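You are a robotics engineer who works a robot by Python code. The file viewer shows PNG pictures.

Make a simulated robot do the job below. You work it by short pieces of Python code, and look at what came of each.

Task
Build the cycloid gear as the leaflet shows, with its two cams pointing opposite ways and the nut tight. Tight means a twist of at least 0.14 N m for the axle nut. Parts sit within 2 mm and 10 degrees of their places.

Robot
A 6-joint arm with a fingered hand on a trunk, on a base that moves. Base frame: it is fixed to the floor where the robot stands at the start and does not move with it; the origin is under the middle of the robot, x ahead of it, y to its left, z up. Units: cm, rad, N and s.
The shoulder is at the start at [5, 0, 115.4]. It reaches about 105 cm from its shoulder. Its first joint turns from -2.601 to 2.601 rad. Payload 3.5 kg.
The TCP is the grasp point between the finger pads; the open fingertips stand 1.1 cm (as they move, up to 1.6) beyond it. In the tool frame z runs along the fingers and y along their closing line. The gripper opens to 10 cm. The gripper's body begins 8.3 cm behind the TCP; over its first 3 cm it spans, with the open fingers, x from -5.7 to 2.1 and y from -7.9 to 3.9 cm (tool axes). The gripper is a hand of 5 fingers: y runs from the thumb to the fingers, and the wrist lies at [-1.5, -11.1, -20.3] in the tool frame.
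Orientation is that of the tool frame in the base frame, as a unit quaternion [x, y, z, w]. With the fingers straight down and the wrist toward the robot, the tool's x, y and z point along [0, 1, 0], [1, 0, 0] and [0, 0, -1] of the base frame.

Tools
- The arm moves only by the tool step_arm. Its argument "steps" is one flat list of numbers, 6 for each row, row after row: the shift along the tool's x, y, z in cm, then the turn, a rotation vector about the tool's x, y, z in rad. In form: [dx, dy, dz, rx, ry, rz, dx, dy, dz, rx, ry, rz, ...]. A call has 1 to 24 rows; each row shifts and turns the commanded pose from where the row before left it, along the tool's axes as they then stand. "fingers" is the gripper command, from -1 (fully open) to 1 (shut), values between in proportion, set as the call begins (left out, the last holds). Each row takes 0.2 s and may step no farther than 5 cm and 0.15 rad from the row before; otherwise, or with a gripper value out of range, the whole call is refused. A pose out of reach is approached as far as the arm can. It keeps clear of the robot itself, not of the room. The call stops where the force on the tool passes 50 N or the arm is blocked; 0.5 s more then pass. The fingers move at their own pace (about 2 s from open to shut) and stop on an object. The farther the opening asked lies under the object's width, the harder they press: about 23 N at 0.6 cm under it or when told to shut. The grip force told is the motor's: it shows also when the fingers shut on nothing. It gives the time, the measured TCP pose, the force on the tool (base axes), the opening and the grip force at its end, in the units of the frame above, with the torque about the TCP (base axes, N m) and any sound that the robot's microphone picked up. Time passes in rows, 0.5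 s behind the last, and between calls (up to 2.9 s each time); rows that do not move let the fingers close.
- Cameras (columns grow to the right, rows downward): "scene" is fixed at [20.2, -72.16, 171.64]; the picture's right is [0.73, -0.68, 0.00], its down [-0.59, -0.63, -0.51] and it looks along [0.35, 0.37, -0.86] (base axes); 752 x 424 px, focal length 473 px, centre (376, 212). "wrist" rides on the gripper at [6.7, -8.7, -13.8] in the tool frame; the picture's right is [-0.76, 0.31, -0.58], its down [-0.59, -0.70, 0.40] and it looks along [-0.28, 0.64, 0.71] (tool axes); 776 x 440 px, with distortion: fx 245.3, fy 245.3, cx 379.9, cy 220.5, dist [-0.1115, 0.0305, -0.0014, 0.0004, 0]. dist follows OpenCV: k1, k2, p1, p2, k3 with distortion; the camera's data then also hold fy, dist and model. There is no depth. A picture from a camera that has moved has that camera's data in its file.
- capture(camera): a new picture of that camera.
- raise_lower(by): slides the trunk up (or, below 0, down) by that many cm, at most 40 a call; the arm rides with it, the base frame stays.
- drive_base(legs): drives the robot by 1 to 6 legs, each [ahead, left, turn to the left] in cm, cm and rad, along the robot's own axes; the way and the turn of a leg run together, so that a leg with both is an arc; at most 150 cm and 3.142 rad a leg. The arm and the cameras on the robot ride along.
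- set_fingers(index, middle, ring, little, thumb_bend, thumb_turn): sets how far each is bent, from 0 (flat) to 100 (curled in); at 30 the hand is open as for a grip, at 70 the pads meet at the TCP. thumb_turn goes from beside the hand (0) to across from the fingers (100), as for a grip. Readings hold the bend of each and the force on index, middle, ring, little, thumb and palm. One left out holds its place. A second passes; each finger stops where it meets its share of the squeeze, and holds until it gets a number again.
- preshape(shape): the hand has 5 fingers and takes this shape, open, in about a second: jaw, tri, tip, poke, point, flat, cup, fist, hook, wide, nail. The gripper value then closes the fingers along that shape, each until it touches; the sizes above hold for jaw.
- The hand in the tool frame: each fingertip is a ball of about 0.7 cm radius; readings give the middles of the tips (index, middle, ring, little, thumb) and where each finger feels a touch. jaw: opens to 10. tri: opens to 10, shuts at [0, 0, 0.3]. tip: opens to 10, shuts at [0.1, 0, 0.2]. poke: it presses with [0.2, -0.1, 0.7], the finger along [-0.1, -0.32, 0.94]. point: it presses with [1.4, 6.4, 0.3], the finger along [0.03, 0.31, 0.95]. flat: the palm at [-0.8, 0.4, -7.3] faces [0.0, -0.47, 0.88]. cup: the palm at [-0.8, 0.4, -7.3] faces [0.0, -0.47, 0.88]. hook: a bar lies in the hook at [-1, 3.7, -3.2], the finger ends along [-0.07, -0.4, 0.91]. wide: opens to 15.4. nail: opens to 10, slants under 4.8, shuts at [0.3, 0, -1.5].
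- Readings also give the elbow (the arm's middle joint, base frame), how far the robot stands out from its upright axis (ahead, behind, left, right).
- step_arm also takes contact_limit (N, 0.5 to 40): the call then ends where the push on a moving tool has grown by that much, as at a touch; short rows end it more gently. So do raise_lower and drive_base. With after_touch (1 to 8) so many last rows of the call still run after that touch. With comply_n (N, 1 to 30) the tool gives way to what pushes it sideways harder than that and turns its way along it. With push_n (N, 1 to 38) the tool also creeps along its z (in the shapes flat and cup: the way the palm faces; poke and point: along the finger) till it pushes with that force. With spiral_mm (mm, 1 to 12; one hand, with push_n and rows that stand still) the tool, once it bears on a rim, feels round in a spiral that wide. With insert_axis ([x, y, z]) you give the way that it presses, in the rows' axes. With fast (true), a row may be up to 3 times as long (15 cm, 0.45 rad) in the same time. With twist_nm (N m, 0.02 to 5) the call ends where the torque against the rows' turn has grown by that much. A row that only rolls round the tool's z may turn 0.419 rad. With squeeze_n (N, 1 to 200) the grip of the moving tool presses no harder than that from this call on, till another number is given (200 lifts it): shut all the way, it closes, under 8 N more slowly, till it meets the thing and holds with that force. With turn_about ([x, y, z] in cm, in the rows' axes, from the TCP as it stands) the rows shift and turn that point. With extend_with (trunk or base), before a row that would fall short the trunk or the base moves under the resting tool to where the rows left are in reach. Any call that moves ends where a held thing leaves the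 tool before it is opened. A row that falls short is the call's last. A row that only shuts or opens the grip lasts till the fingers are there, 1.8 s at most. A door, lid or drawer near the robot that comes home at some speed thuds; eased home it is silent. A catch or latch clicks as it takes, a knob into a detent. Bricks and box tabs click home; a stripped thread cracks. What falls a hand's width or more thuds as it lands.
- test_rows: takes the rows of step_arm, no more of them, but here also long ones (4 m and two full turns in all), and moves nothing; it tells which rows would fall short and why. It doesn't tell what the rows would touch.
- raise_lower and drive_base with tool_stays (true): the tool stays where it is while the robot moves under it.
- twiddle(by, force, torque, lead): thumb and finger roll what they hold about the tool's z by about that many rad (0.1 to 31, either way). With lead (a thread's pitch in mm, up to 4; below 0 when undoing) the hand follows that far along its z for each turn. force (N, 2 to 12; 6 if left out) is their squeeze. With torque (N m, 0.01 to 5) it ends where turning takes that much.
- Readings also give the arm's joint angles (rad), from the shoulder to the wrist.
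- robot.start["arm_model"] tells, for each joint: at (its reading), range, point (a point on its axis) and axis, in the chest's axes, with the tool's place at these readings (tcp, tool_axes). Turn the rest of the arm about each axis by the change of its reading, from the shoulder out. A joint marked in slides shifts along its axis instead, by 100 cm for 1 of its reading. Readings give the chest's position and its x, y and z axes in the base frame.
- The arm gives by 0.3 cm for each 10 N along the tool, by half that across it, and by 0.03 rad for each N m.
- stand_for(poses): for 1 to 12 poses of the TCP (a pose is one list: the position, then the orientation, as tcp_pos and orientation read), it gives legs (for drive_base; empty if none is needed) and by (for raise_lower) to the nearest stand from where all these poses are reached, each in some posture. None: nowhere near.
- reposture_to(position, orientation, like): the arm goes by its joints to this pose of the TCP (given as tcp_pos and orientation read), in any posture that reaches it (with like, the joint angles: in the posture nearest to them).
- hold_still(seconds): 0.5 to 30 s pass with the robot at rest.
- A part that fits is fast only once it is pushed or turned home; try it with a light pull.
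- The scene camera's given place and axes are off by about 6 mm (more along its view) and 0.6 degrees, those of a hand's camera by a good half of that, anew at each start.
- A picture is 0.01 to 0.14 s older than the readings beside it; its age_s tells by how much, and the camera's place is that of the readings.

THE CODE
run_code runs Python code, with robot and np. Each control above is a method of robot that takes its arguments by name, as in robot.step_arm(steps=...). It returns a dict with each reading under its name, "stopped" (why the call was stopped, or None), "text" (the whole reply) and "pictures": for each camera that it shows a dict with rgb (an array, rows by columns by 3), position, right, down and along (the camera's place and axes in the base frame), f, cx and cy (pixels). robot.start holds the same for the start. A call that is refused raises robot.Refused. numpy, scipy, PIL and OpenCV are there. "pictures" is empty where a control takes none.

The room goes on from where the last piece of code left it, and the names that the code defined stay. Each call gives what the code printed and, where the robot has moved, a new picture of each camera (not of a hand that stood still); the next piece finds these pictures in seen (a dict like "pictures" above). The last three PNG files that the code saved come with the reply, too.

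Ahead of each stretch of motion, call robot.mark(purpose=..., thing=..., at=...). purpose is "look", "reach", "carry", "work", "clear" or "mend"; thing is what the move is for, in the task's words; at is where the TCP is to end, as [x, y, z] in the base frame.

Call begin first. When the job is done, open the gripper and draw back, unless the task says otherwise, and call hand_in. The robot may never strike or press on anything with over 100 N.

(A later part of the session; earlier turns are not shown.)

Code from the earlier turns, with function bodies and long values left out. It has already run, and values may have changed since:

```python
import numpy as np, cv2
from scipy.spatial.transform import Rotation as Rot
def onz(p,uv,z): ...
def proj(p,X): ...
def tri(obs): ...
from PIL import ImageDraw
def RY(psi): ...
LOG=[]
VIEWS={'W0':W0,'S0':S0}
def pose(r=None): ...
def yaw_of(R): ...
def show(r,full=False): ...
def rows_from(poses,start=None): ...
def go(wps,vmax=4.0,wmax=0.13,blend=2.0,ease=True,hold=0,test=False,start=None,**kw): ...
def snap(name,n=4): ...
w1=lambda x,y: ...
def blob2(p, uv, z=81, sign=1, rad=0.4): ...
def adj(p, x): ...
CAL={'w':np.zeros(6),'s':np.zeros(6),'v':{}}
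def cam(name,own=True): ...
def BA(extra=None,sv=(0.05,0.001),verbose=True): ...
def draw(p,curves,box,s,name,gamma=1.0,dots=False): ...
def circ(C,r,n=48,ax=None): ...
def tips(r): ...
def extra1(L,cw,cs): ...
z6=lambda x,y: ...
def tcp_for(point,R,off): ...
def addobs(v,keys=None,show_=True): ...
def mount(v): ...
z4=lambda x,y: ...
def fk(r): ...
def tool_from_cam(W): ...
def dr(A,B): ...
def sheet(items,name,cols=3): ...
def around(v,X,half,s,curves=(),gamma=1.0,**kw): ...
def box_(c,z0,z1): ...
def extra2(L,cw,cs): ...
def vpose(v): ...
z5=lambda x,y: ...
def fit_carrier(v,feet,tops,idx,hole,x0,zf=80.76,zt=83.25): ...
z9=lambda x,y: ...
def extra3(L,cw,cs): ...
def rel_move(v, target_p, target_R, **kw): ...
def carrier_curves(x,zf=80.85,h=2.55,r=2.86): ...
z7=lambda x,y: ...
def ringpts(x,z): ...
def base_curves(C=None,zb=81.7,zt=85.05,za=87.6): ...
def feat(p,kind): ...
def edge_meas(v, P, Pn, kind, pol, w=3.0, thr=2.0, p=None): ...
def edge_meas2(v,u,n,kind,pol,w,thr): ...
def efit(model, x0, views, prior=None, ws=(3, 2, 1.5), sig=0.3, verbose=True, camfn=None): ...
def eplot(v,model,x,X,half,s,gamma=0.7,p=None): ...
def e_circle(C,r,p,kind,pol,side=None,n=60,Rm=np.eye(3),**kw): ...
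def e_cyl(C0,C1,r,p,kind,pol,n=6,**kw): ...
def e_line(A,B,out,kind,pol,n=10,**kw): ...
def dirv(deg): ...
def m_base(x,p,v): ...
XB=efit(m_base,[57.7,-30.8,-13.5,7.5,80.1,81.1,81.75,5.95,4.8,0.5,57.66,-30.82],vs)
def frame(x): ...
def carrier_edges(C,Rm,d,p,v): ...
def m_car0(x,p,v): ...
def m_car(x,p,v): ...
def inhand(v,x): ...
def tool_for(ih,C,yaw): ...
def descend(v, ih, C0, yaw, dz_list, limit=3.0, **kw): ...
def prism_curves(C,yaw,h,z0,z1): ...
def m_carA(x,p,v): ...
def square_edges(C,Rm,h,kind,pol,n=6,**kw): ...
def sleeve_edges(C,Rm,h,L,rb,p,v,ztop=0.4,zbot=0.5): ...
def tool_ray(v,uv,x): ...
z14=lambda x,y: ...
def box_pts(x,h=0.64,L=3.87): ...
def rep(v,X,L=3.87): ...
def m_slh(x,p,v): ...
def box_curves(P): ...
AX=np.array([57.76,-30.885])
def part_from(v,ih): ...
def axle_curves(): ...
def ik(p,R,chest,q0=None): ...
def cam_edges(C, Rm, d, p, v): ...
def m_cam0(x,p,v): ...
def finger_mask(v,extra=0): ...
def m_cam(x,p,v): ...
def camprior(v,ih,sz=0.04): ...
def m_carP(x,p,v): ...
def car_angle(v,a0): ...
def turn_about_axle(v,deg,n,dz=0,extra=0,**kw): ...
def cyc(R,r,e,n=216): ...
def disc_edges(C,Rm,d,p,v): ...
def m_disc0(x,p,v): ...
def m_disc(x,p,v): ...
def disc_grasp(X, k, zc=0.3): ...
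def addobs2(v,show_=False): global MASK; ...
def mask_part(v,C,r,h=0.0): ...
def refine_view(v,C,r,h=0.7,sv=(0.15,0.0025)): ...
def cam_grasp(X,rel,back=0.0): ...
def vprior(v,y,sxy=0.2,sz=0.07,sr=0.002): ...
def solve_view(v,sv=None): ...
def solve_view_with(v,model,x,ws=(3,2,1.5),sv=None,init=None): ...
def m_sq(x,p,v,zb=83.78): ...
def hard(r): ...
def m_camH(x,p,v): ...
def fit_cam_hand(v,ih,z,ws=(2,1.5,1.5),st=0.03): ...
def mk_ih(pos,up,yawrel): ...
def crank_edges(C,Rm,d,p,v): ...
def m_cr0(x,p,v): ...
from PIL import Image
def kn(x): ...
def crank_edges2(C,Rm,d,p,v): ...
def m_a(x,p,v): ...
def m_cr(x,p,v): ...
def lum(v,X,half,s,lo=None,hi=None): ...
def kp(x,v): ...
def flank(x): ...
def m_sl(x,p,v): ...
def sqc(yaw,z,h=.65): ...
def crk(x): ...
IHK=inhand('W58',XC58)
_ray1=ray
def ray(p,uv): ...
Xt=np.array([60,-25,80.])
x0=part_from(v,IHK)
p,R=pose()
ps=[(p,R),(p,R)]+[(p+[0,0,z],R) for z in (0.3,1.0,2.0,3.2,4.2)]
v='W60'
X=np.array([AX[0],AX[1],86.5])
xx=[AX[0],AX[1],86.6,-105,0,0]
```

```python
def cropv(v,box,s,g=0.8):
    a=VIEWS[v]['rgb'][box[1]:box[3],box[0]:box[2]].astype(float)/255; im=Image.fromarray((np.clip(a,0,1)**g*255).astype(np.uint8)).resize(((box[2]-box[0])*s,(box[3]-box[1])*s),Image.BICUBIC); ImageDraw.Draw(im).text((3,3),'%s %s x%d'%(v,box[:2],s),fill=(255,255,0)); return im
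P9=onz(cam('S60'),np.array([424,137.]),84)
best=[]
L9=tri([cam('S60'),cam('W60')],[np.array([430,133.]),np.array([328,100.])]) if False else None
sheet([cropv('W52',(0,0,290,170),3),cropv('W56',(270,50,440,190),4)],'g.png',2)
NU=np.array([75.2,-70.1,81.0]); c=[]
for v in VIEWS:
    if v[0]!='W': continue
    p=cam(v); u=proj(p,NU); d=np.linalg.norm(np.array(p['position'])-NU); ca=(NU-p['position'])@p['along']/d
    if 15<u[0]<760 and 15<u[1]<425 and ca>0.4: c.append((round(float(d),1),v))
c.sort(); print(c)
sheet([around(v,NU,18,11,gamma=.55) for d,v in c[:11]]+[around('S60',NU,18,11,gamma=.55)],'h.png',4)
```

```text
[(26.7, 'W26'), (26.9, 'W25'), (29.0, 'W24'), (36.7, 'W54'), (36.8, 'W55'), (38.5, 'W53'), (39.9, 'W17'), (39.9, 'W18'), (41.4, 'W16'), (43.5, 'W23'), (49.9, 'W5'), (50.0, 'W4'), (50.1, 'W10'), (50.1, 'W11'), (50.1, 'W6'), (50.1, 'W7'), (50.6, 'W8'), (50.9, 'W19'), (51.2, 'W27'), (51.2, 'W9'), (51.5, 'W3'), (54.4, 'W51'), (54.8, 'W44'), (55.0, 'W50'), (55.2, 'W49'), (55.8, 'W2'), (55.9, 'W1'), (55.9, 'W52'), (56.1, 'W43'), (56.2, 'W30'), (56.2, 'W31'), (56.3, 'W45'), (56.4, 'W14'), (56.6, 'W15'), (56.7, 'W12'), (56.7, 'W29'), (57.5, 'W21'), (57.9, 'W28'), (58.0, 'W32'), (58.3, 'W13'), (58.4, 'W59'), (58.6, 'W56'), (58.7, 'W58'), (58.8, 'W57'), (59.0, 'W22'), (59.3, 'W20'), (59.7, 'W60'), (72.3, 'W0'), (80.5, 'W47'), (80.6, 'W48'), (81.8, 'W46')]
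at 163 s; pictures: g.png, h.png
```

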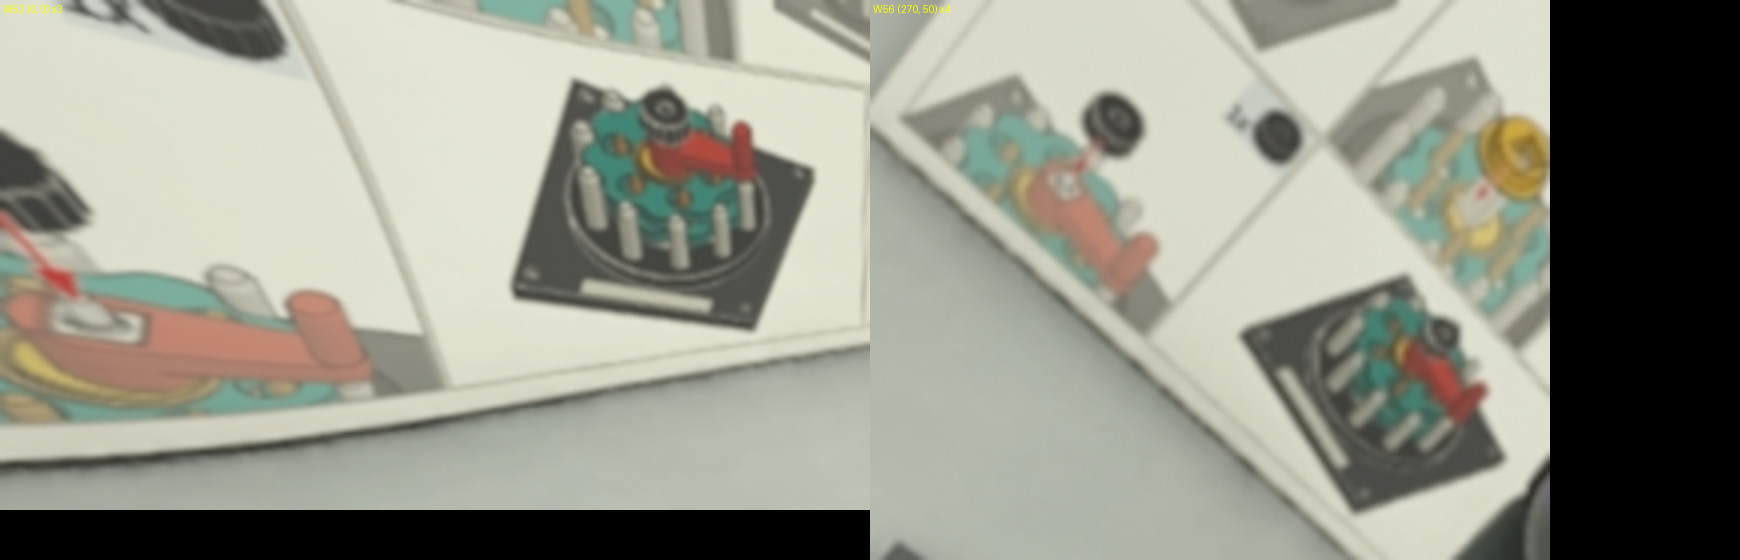

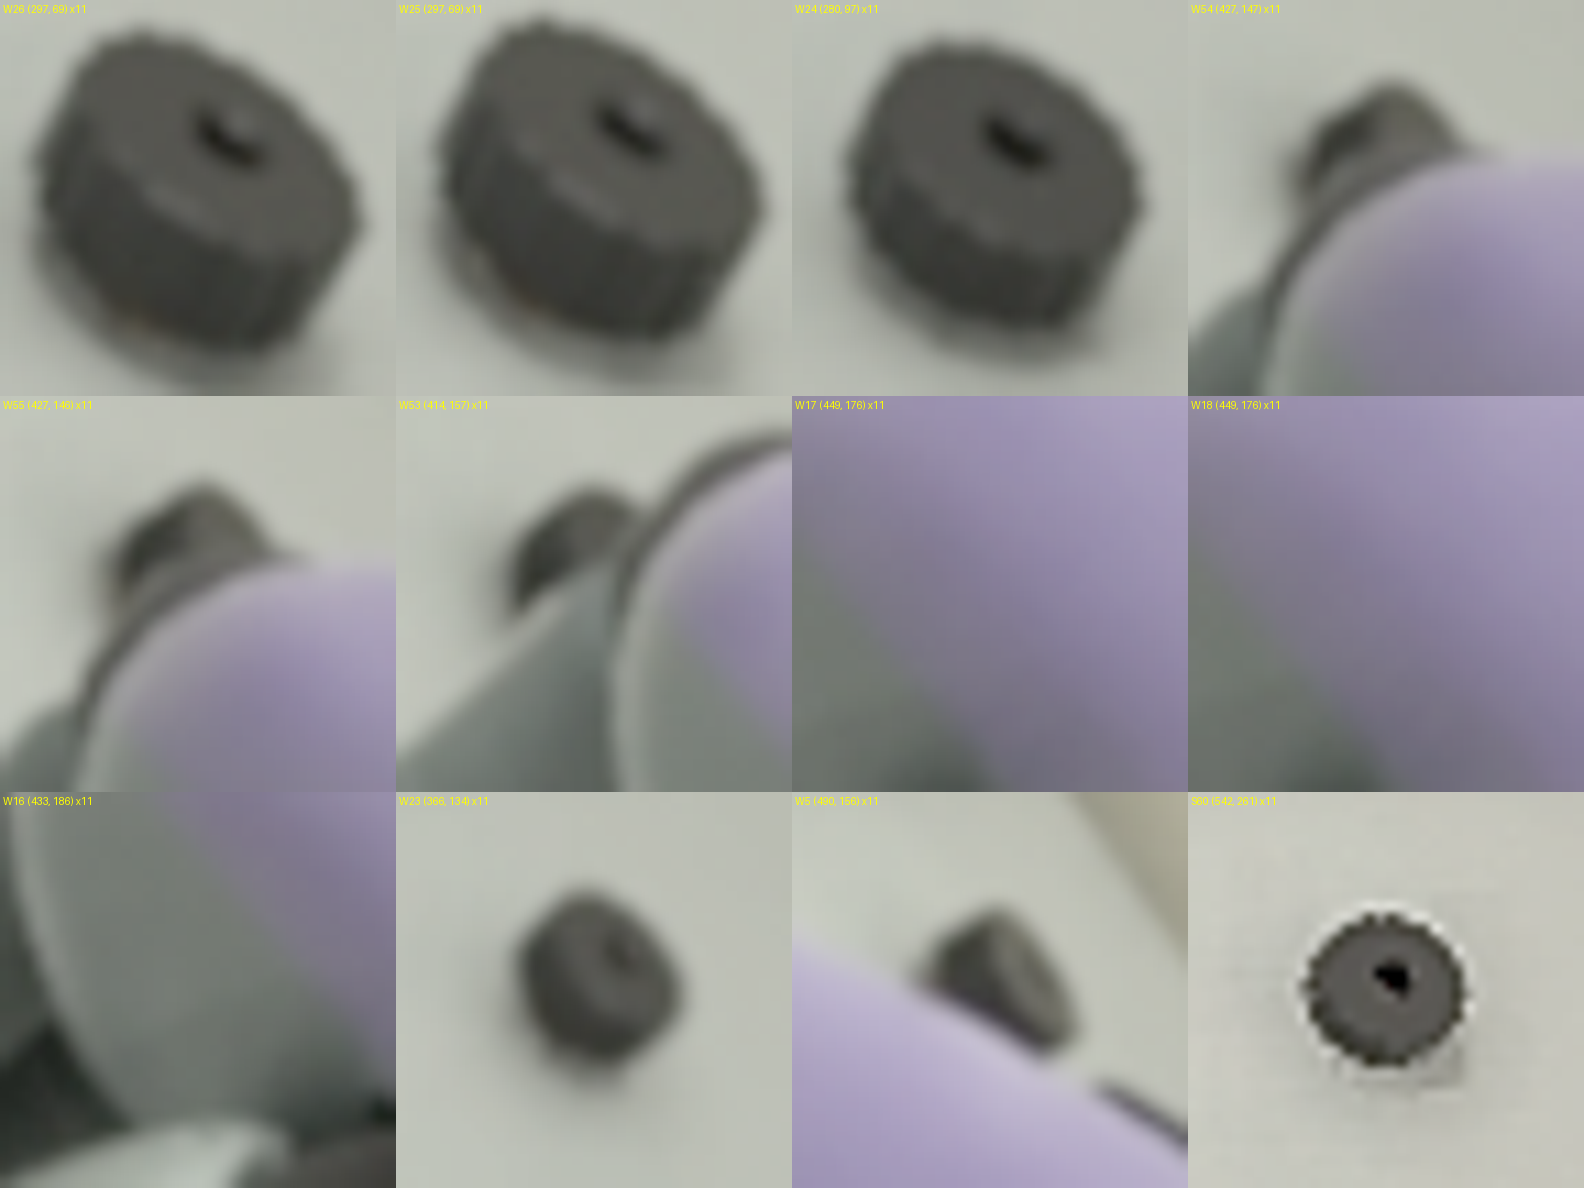

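```python
def nut_edges(C,Rm,r,h,p,v,hole=0.0):
    up=Rm[:,2]
    E=[e_circle(C,r,p,'gray',1,'far',n=48,Rm=Rm,thr=6),e_circle(C-h*up,r,p,'gray',1,'near',n=48,Rm=Rm,thr=4,w=.6),e_cyl(C-(h-.1)*up,C-0.1*up,r,p,'gray',1,n=6,thr=6)]
    if v[0]=='W': E.append(e_circle(C,r,p,'gray',-1,'near',n=48,Rm=Rm,thr=1.5,w=.4))
    return E
def m_nut0(x,p,v): return nut_edges(np.array(x[:3]),np.eye(3),x[3],x[4],p,v)
XN=efit(m_nut0,[75.2,-70.1,81.5,1.35,1.1],['W26','W25','W24','W23','S60','S0'])
sheet([eplot(v,m_nut0,XN,NU,18,11,gamma=.55) for v in ['W26','W25','W24','W23','S60','W5','W54','W11']],'h.png',4)
for yaw in (-13.6,-30,-45,-60):
    print(yaw, robot.stand_for(poses=[list(XN[:3])+list(Rot.from_matrix(RY(yaw)).as_quat())])['text'][:200])
```

```text
x [ 75.238 -70.115  81.639   1.312   1.482] 
sd [0.018 0.007 0.016 0.005 0.019] n 375 med px 0.20
-13.6 legs: [[15.0, -7.5, 0.0]]
by: 0.0
-30 legs: [[15.0, 0.0, 0.0]]
by: 0.0
-45 legs: [[15.0, 0.0, 0.0]]
by: 0.0
-60 legs: [[15.0, -7.5, 0.0]]
by: 0.0
at 163 s; pictures: scene, wrist, h.png
```

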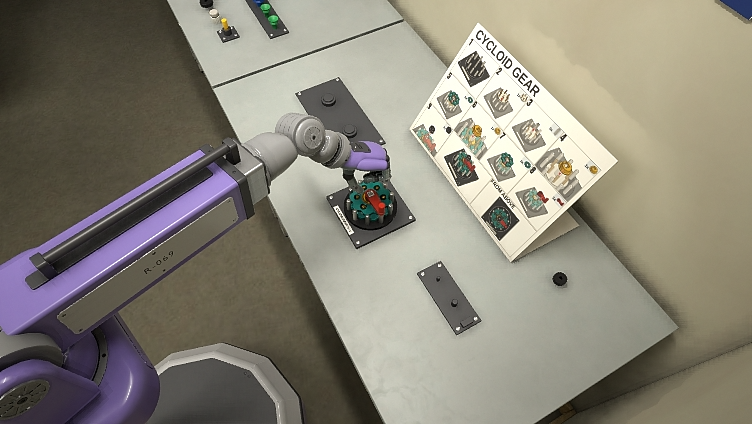

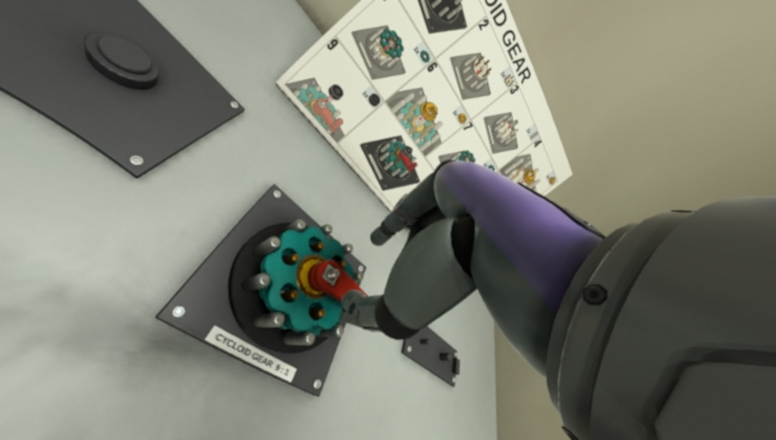

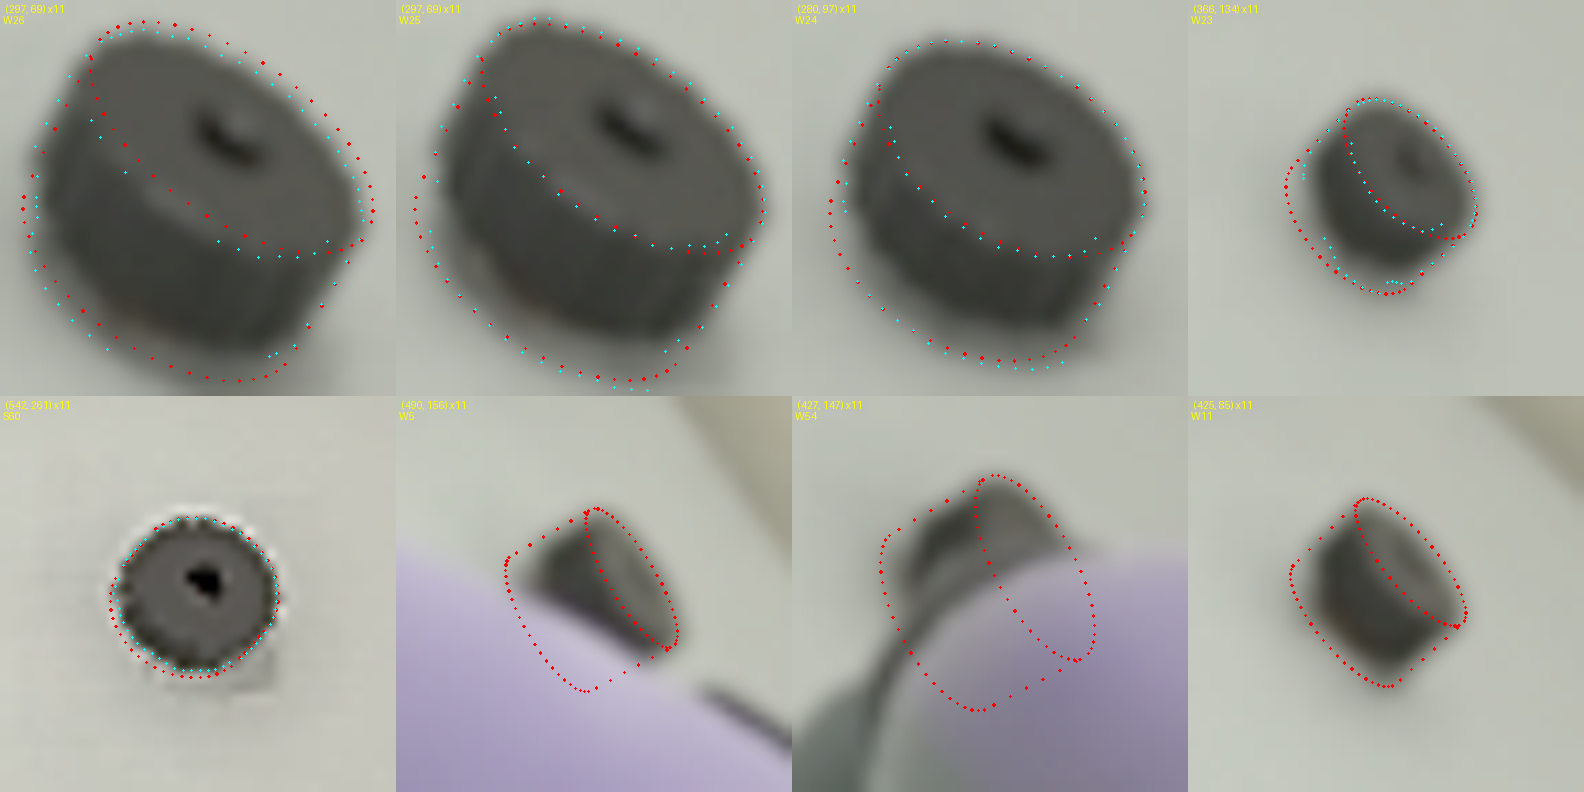

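```python
CN=np.array([75.22,-70.11,81.6])
pv,Rv=vpose('W60')
for yaw in (-20,-28,-35):
    Rn_=RY(yaw); G=tcp_for(CN-[0,0,0.45],Rn_,[0,-0.18,0.32]); H=G+[0,0,3.6]
    wps=[(pv+[0.3,-1,2.0],Rv),([61,-50,94],RY(-18)),([68.5,-67.5,91],RY(yaw)),(H+[-0.5,0,1.5],Rn_),(H,Rn_)]
    print(yaw); go(wps,start=(pv,Rv),test=True); go(wps+[(G-[0,0,.3],Rn_)],start=(pv,Rv),test=True)
```

```text
-20
15 every row is in reach
fingertips at the last pose, as now bent (base frame): [[78.1, -70.8, 84.6], [74.1, -70.4, 88.3], [73.1, -71.7, 89.1], [72.9, -72.5, 89.9], [72.8, -69.0, 84.7]]
16 every row is in reach
fingertips at the last pose, as now bent (base frame): [[78.1, -70.8, 80.7], [74.1, -70.4, 84.4], [73.1, -71.7, 85.2], [72.9, -72.6, 86.0], [72.8, -69.0, 80.8]]
-28
15 every row is in reach
fingertips at the last pose, as now bent (base frame): [[78.0, -71.2, 84.6], [74.1, -70.2, 88.3], [72.9, -71.3, 89.1], [72.6, -72.2, 89.9], [73.0, -68.7, 84.7]]
16 every row is in reach
fingertips at the last pose, as now bent (base frame): [[78.0, -71.2, 80.7], [74.1, -70.3, 84.4], [72.9, -71.4, 85.2], [72.6, -72.2, 86.0], [73.0, -68.7, 80.8]]
-35
15 every row is in reach
fingertips at the last pose, as now bent (base frame): [[77.8, -71.5, 84.6], [74.0, -70.1, 88.3], [72.8, -71.0, 89.1], [72.3, -71.8, 89.9], [73.2, -68.4, 84.7]]
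16 every row is in reach
fingertips at the last pose, as now bent (base frame): [[77.8, -71.5, 80.7], [74.0, -70.1, 84.4], [72.8, -71.0, 85.2], [72.3, -71.8, 86.0], [73.1, -68.4, 80.8]]
at 163 s; pictures: scene, wrist
```

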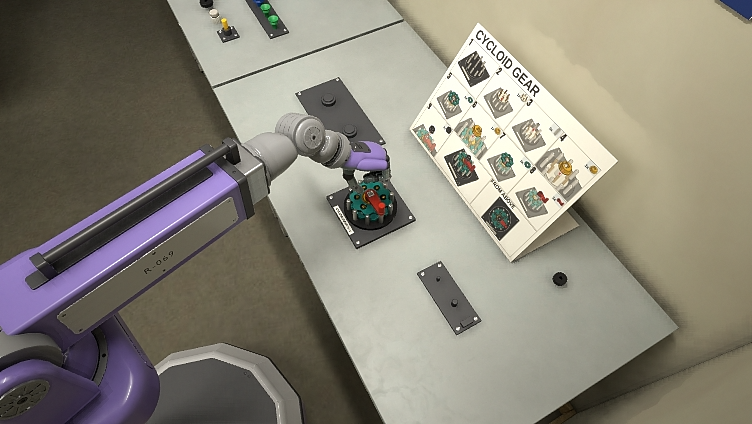

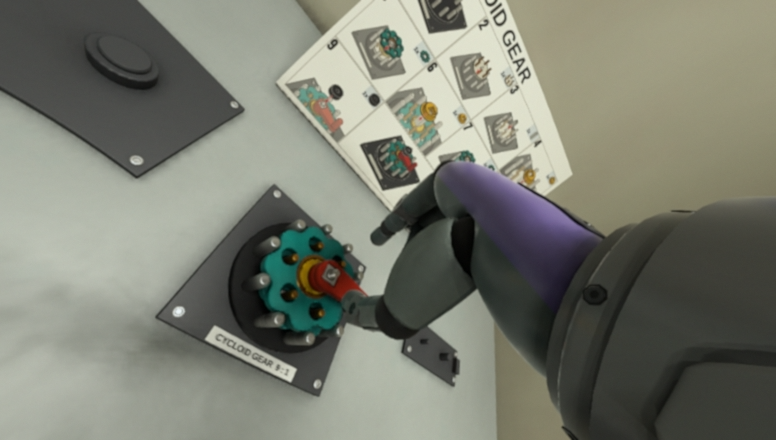

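```python
Rn_=RY(-24); G=tcp_for(CN-[0,0,0.45],Rn_,[0,-0.18,0.32]); H=G+[0,0,3.4]
wps=[(pv+[0.3,-1,2.0],Rv),([61,-50,94],RY(-18)),([68.5,-67.5,91],Rn_),(H+[-0.5,0,1.5],Rn_),(H,Rn_)]
robot.mark(purpose='reach',thing='axle nut',at=[float(x) for x in G])
r=go(wps,start=(pv,Rv),vmax=3.8)
snap('61'); v='W61'; finger_mask(v); addobs2(v); solve_view(v); print(vpose(v)); print(LOG[-1]['fingertips'],LOG[-1]['joint angles'])
XN2=efit(m_nut0,[*CN,1.3,1.15],['W61','W25','W24','W23','S60'],prior=lambda x:hard(np.r_[(x[4]-1.15)/.02]))
sheet([eplot(v,m_nut0,XN2,CN,35,12,gamma=.55),around(v,CN,35,12,gamma=.5)],'g.png',2)
```

```text
t 167.5 tcp [ 75.48 -70.07  84.9 ] yaw -23.92 z-axis [ 0.0017  0.0011 -1.    ] F [-0.1, -0.4, -0.3] M [-0.01, 0.01, 0.0] open 4.26 grip 0.1 ff [0.1, 0.1, 0.0, 0.0, 0.1, 0.0] STOP: None
    joints allow a turn about the tool's z of [1.047, -0.524]
W61 [] world shift [0. 0. 0.] max res 0.00
(array([ 75.32413363, -70.09558262,  84.83332762]), array([[ 0.40698638,  0.91343048,  0.0026178 ],
       [ 0.91342935, -0.4069919 ,  0.00210093],
       [ 0.00298448,  0.00153612, -0.99999437]]))
[[0.04, 2.77, 0.41], [-0.89, -1.19, -3.28], [-2.39, -1.77, -4.09], [-3.28, -1.67, -4.93], [-0.05, -2.9, 0.3]] [0.501, 1.44, 0.0, 0.297, 0.073, -0.796, -0.115]
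x [ 75.029 -70.061  81.814   1.3     1.106] 
sd [0.011 0.006 0.01  0.004 0.014] n 410 med px 0.12
at 167 s; pictures: scene, wrist, g.png
```

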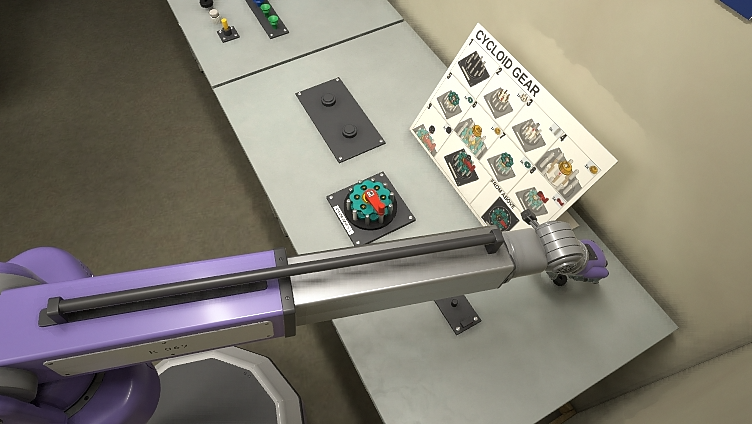

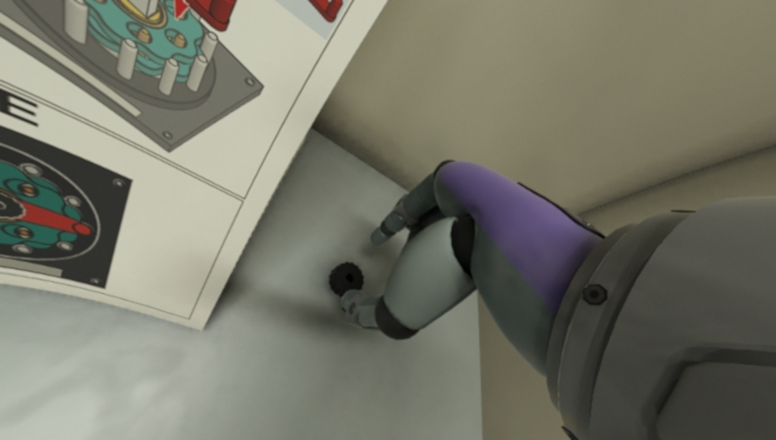

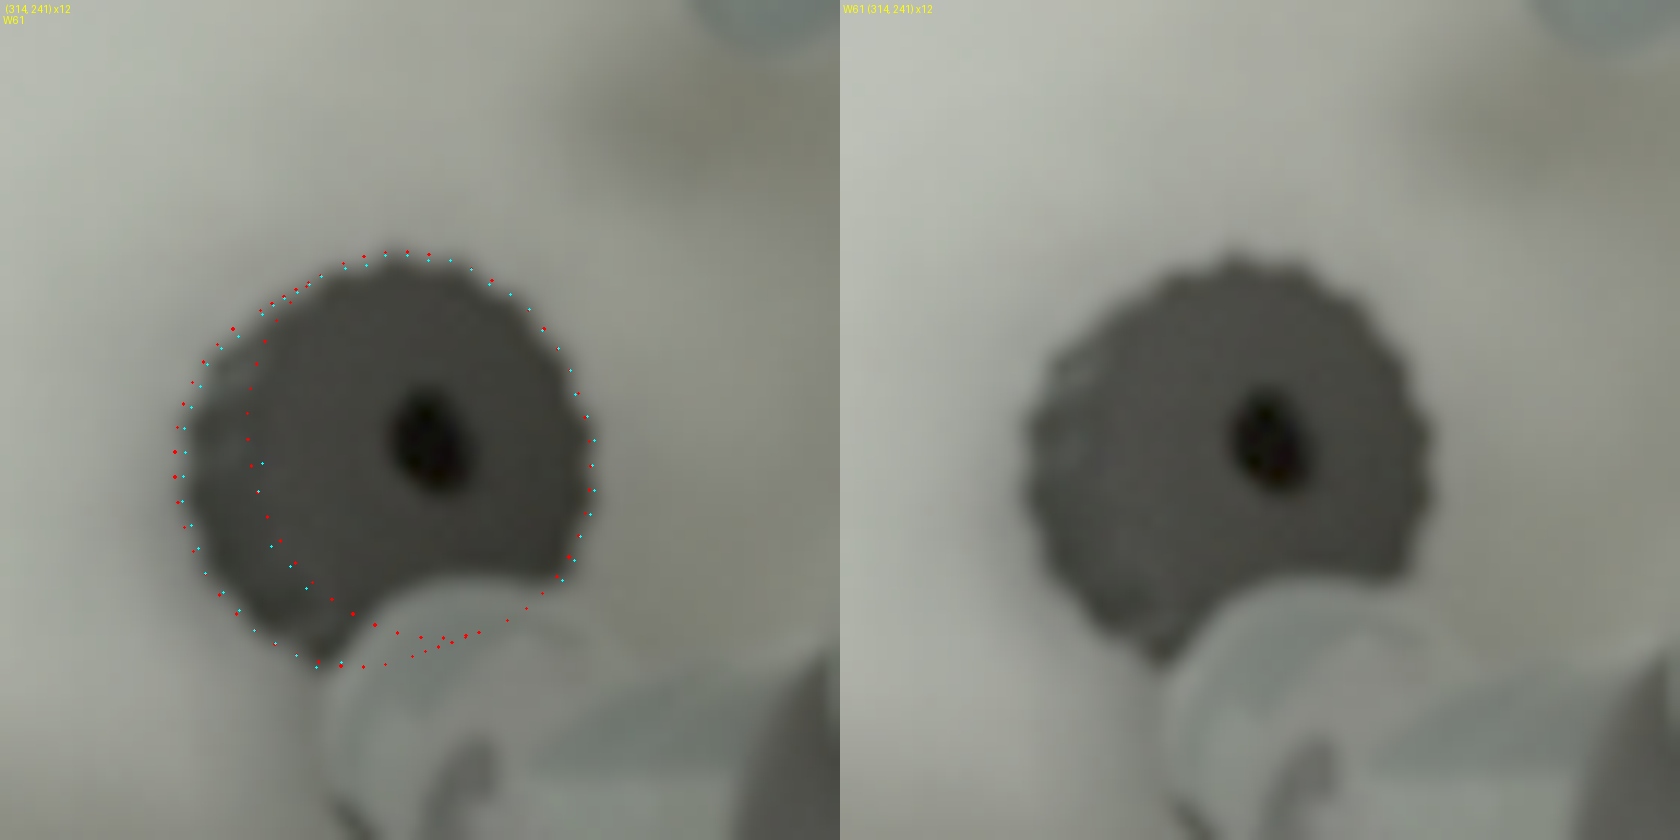

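```python
def m_nut1(x,p,v):
    E=m_nut0(x,p,v); return [E[0],E[2]]+E[3:] if (v[0]=='W' and v!='W61') else E
XN3=efit(m_nut1,[*CN,1.3,1.1],['W25','W24','W23','W11','S60','S0'],prior=lambda x:hard(np.r_[(x[4]-1.1)/.02]))
for z in (81.5,81.65,81.8):
    xn=efit(m_nut0,[75.1,-70.1,z,1.3,1.1],['W61'],prior=lambda x:hard(np.r_[(x[2]-z)/.01]))
pv,Rv=vpose('W61')
print([ (k, vprior(k,CAL['v'][k])[:3].round(1)) for k in ('W23','W24','W25','W26')])
```

```text
x [ 75.222 -70.112  81.645   1.324   1.1  ] 
sd [0.015 0.006 0.014 0.004 0.018] n 414 med px 0.07
x [ 75.086 -70.246  81.5     1.34    1.001] 
sd [0.013 0.012 0.01  0.01  0.054] n 151 med px 0.00
x [ 75.041 -70.164  81.65    1.328   0.992] 
sd [0.013 0.012 0.01  0.01  0.054] n 151 med px 0.00
x [ 74.995 -70.081  81.8     1.317   0.983] 
sd [0.013 0.012 0.01  0.009 0.053] n 151 med px 0.00
[('W23', array([0.6, 0.4, 0.6])), ('W24', array([ 0.8, -0.2, -0.2])), ('W25', array([ 0.8,  0.4, -0.9])), ('W26', array([ 0.8,  0.4, -0.9]))]
at 167 s; pictures: none, as the robot has not moved
```

```python
CN=np.array([75.04,-70.16,81.65])
G=tcp_for(CN-[0,0,0.47],Rn_,[0.04,-0.15,0.32]); print(G)
r=go([(G+[0,0,1.5],Rn_),(G,Rn_)],start=(pv,Rv),vmax=0.9,wmax=0.06,blend=0.6,contact_limit=3)
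snap('62'); v='W62'; finger_mask(v); solve_view(v); pv,Rv=vpose(v); print(pv)
xn=efit(m_nut0,[*CN,1.32,1.0],[v],prior=lambda x:hard(np.r_[(x[2]-CN[2])/.01])); print('nut in tool',Rv.T@(xn[:3]-pv))
sheet([eplot(v,m_nut0,xn,CN,50,8,gamma=.55),around(v,CN,50,8,gamma=.5)],'g.png',2)
```

```text
[ 75.16076235 -70.25755231  81.5       ]
t 169.3 tcp [ 75.25 -70.14  81.49] yaw -23.92 z-axis [-0.0078 -0.0027 -1.    ] F [-0.1, -0.1, -0.5] M [0.0, 0.02, -0.01] open 4.26 grip 0.0 ff [0.0, 0.1, 0.1, 0.1, 0.0, 0.0] STOP: None
    joints allow a turn about the tool's z of [0.873, -0.524]
W62 [] world shift [0. 0. 0.] max res 0.00
[ 75.26933881 -70.29619832  81.42983028]
x [ 75.188 -70.212  81.65    1.313   1.059] 
sd [0.01  0.013 0.01  0.007 0.037] n 158 med px 0.00
nut in tool [ 0.04288001 -0.10914443 -0.21992283]
at 169 s; pictures: scene, wrist, g.png
```

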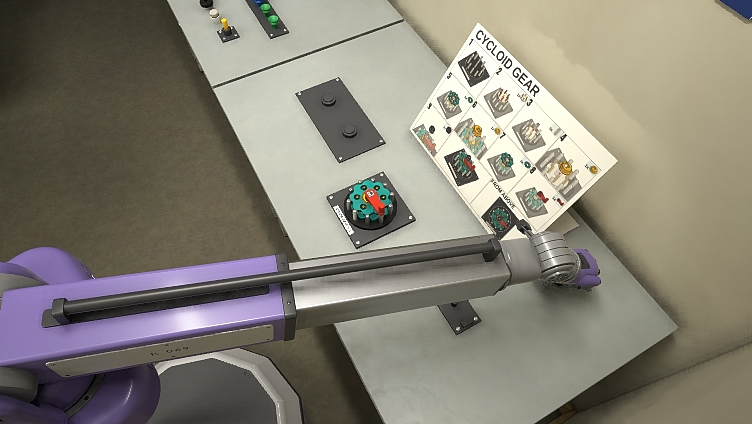

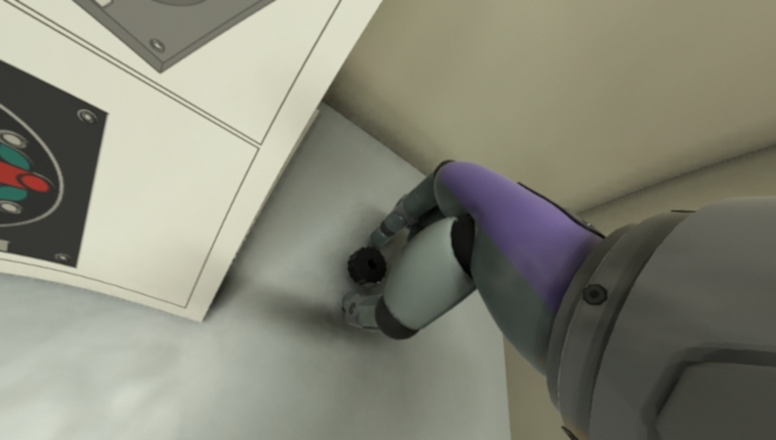

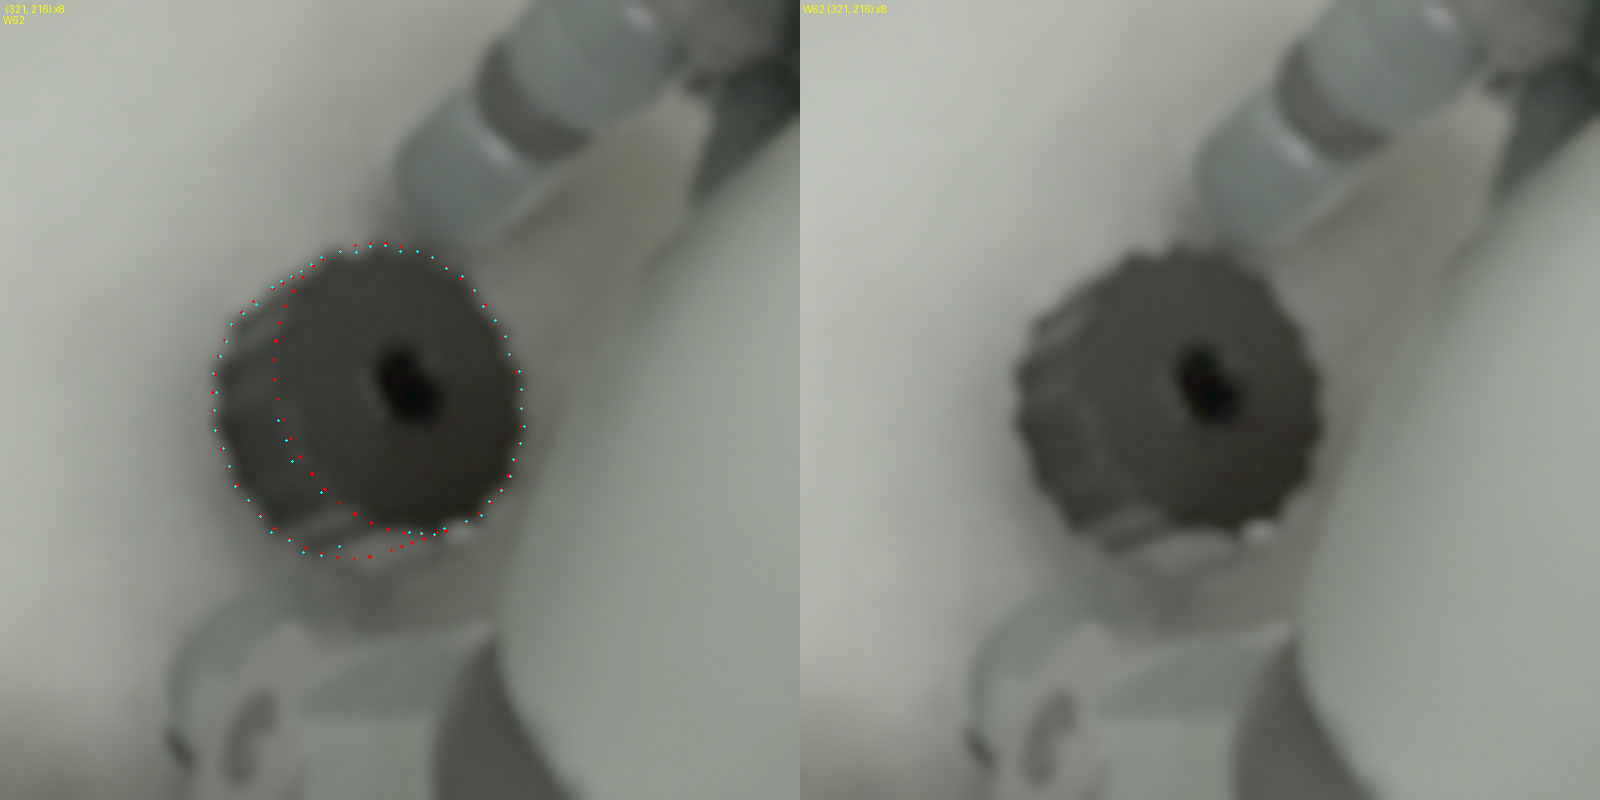

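```python
r=show(robot.step_arm(steps=[0]*36,fingers=0.75,squeeze_n=10)); print(r['fingertips'])
snap('63'); v='W63'; finger_mask(v); solve_view(v); pv,Rv=vpose(v); print(pv)
def m_nut(x,p,v): return nut_edges(*frame([x[0],x[1],x[2],0,x[3],x[4]]),1.315,1.05,p,v)
xn=efit(m_nut,[75.19,-70.21,81.65,0,0],[v],prior=lambda x:hard(np.r_[(x[2]-CN[2])/.03,x[3:5]/0.05])); print('nut in tool',Rv.T@(xn[:3]-pv))
sheet([eplot(v,m_nut,xn,CN,50,8,gamma=.55),around(v,CN,50,8,gamma=.5)],'g.png',2)
```

```text
t 171.4 tcp [ 75.26 -70.14  81.52] yaw -23.92 z-axis [-0.0078 -0.0027 -1.    ] F [0.4, 0.1, -0.3] M [-0.01, -0.01, 0.02] open 2.54 grip 10.1 ff [8.0, 0.1, 0.0, 0.1, 8.0, 0.0] STOP: None
    mean force [-0.04, 0.06, 0.02]
    touch [[0.12, 1.37, 0.46], None, None, None, [-0.03, -1.23, 0.15]]
    joints allow a turn about the tool's z of [0.873, -0.524]
[[0.1, 1.73, 0.45], [-0.85, -1.65, -4.82], [-2.3, -2.0, -5.41], [-3.24, -1.74, -6.16], [0.06, -1.86, 0.21]]
W63 [] world shift [0. 0. 0.] max res 0.00
[ 75.27187435 -70.29898183  81.45273899]
x [ 75.265 -70.224  81.643  -0.014  -0.004] 
sd [0.018 0.022 0.027 0.018 0.023] n 339 med px 0.01
nut in tool [ 0.06480982 -0.03784706 -0.19046972]
at 171 s; pictures: scene, wrist, g.png
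```

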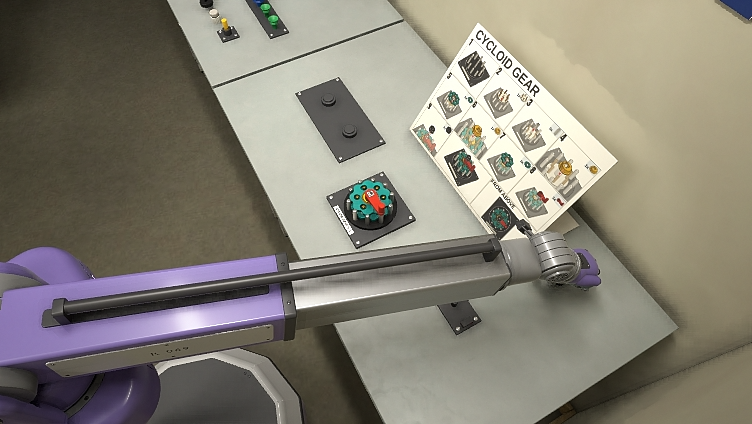

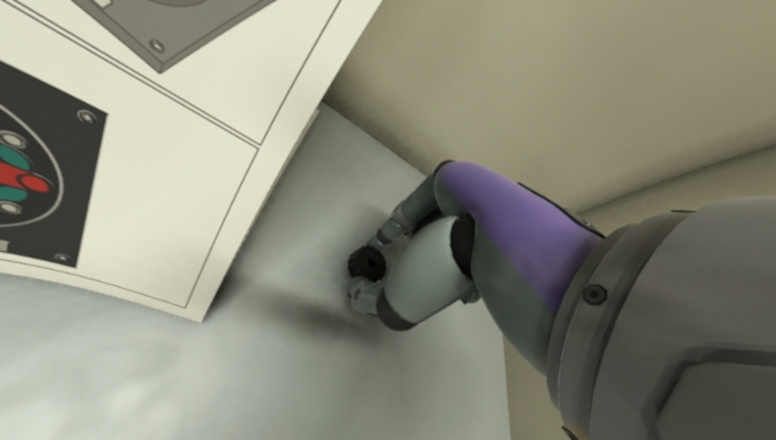

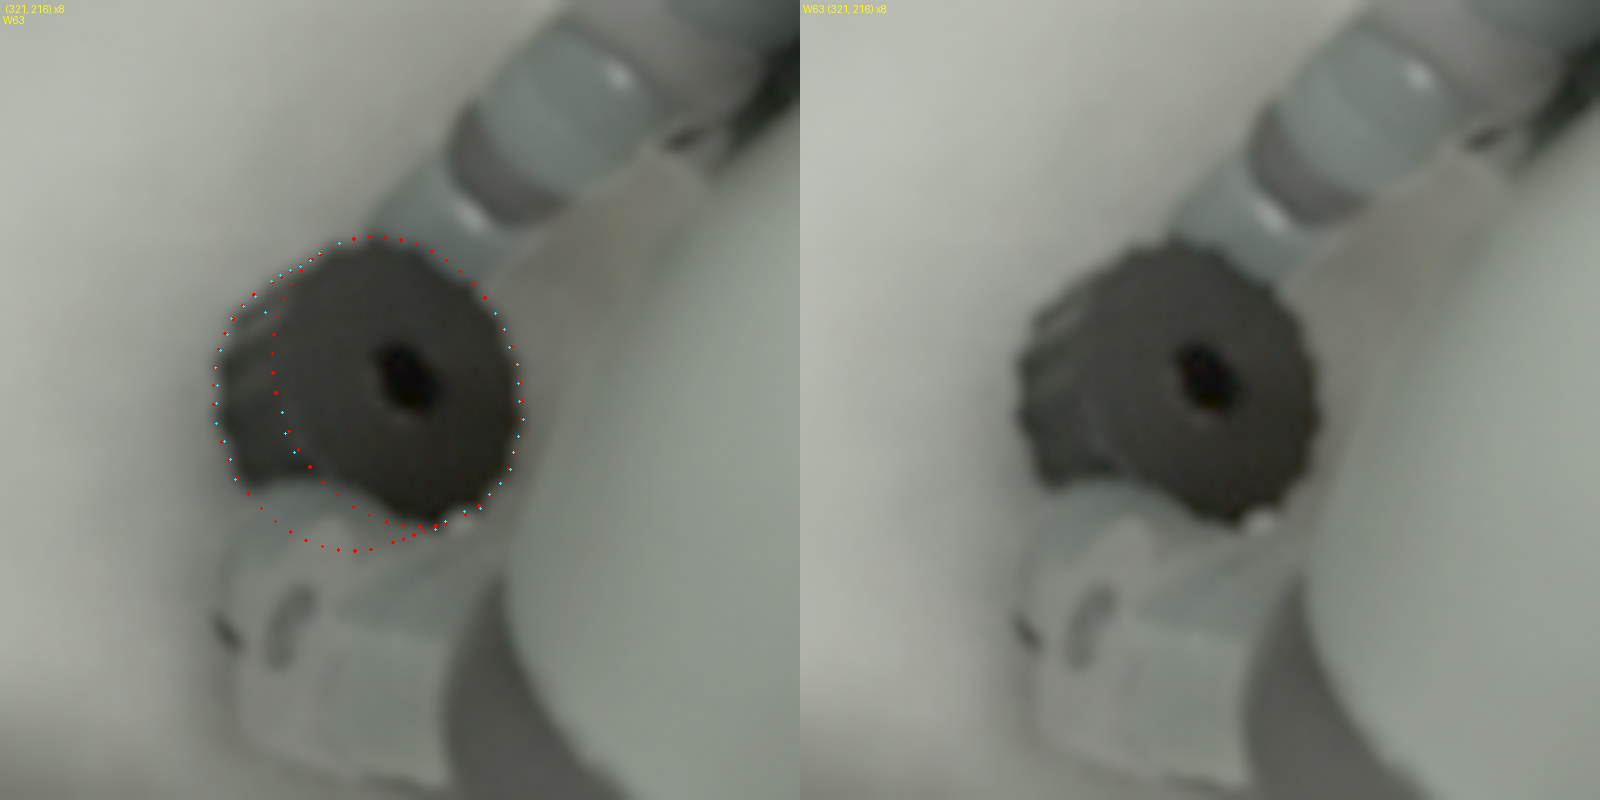

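```python
def nutx(xn,yaw): return np.r_[xn[:3],yaw,xn[3:5]]
IHN=inhand('W63',np.r_[xn[:3],yaw_of(Rv),0,0]); print(IHN)
pt,Rt=tool_for(IHN,[AX[0],AX[1],89.85],-22); print(pt,yaw_of(Rt),Rt[:,2])
robot.mark(purpose='carry',thing='axle nut',at=[float(pt[0]),float(pt[1]),88.8])
wps=[(pv+[0,0,2.5],Rv),([69,-68,90],Rv),([61,-50,93.5],Rt),(pt+[0,-2.0,2.6],Rt),(pt,Rt)]
r=go(wps,start=(pv,Rv),vmax=3.5,blend=1.8)
snap('64'); v='W64'; finger_mask(v); addobs2(v); solve_view(v); solve_view_with(v,m_base,XB); print(vpose(v)); print(r['fingertips'])
x0=part_from(v,IHN); print(x0)
xn=efit(m_nut,np.r_[x0[:3],x0[4:6]],[v],prior=lambda x:hard(np.r_[(x[2]-x0[2])/.03,(x[3:5]-x0[4:6])/0.05]))
sheet([eplot(v,m_nut,xn,x0[:3]-[0,0,1],50,8,gamma=.55),around('S64',x0[:3]-[0,0,1],25,16,gamma=.6)],'g.png',2)
```

```text
(array([ 0.06480982, -0.03784706, -0.19046972]), array([[-0.00002595,  0.99998219, -0.00596772],
       [ 0.99999054,  0.        , -0.00434861],
       [-0.00434853, -0.00596777, -0.99997274]]))
[ 57.7696209  -30.96001144  89.65975766] -21.999999999999996 [-0.00626745 -0.00390423 -0.99997274]
t 175.9 tcp [ 57.83 -30.83  89.66] yaw -22.02 z-axis [ 0.  0. -1.] F [-0.3, -0.3, -0.2] M [-0.01, 0.0, -0.01] open 2.55 grip 10.5 ff [7.8, 0.0, 0.0, 0.0, 7.8, 0.0] STOP: None
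    touch [[0.12, 1.41, 0.35], None, None, None, [0.12, -1.32, 0.23]]
    joints allow a turn about the tool's z of [1.92, -2.793]
W64 ['bFL', 'bFR', 'bBR', 'bBL', 'dFR', 'dBR', 'cFL'] world shift [ 0.02 -0.09 -0.13] max res 0.28
W64 world shift [ 0.06 -0.07 -0.16]
(array([ 57.70128563, -30.94194193,  89.68111619]), array([[ 0.37435635,  0.92728485, -0.00037656],
       [ 0.92728457, -0.37435653, -0.00072118],
       [-0.00080971, -0.0000792 , -0.99999967]]))
[[0.1, 1.73, 0.45], [-0.73, -1.64, -4.94], [-2.3, -1.87, -5.52], [-3.19, -1.65, -6.27], [0.05, -1.89, 0.2]]
[ 57.69052432 -30.86753913  89.87153637 -21.9858331    0.00318467  -0.00588996]
x [ 57.677 -30.853  89.858   0.001   0.006] 
sd [0.017 0.023 0.028 0.019 0.023] n 336 med px 0.01
at 176 s; pictures: scene, wrist, g.png
```

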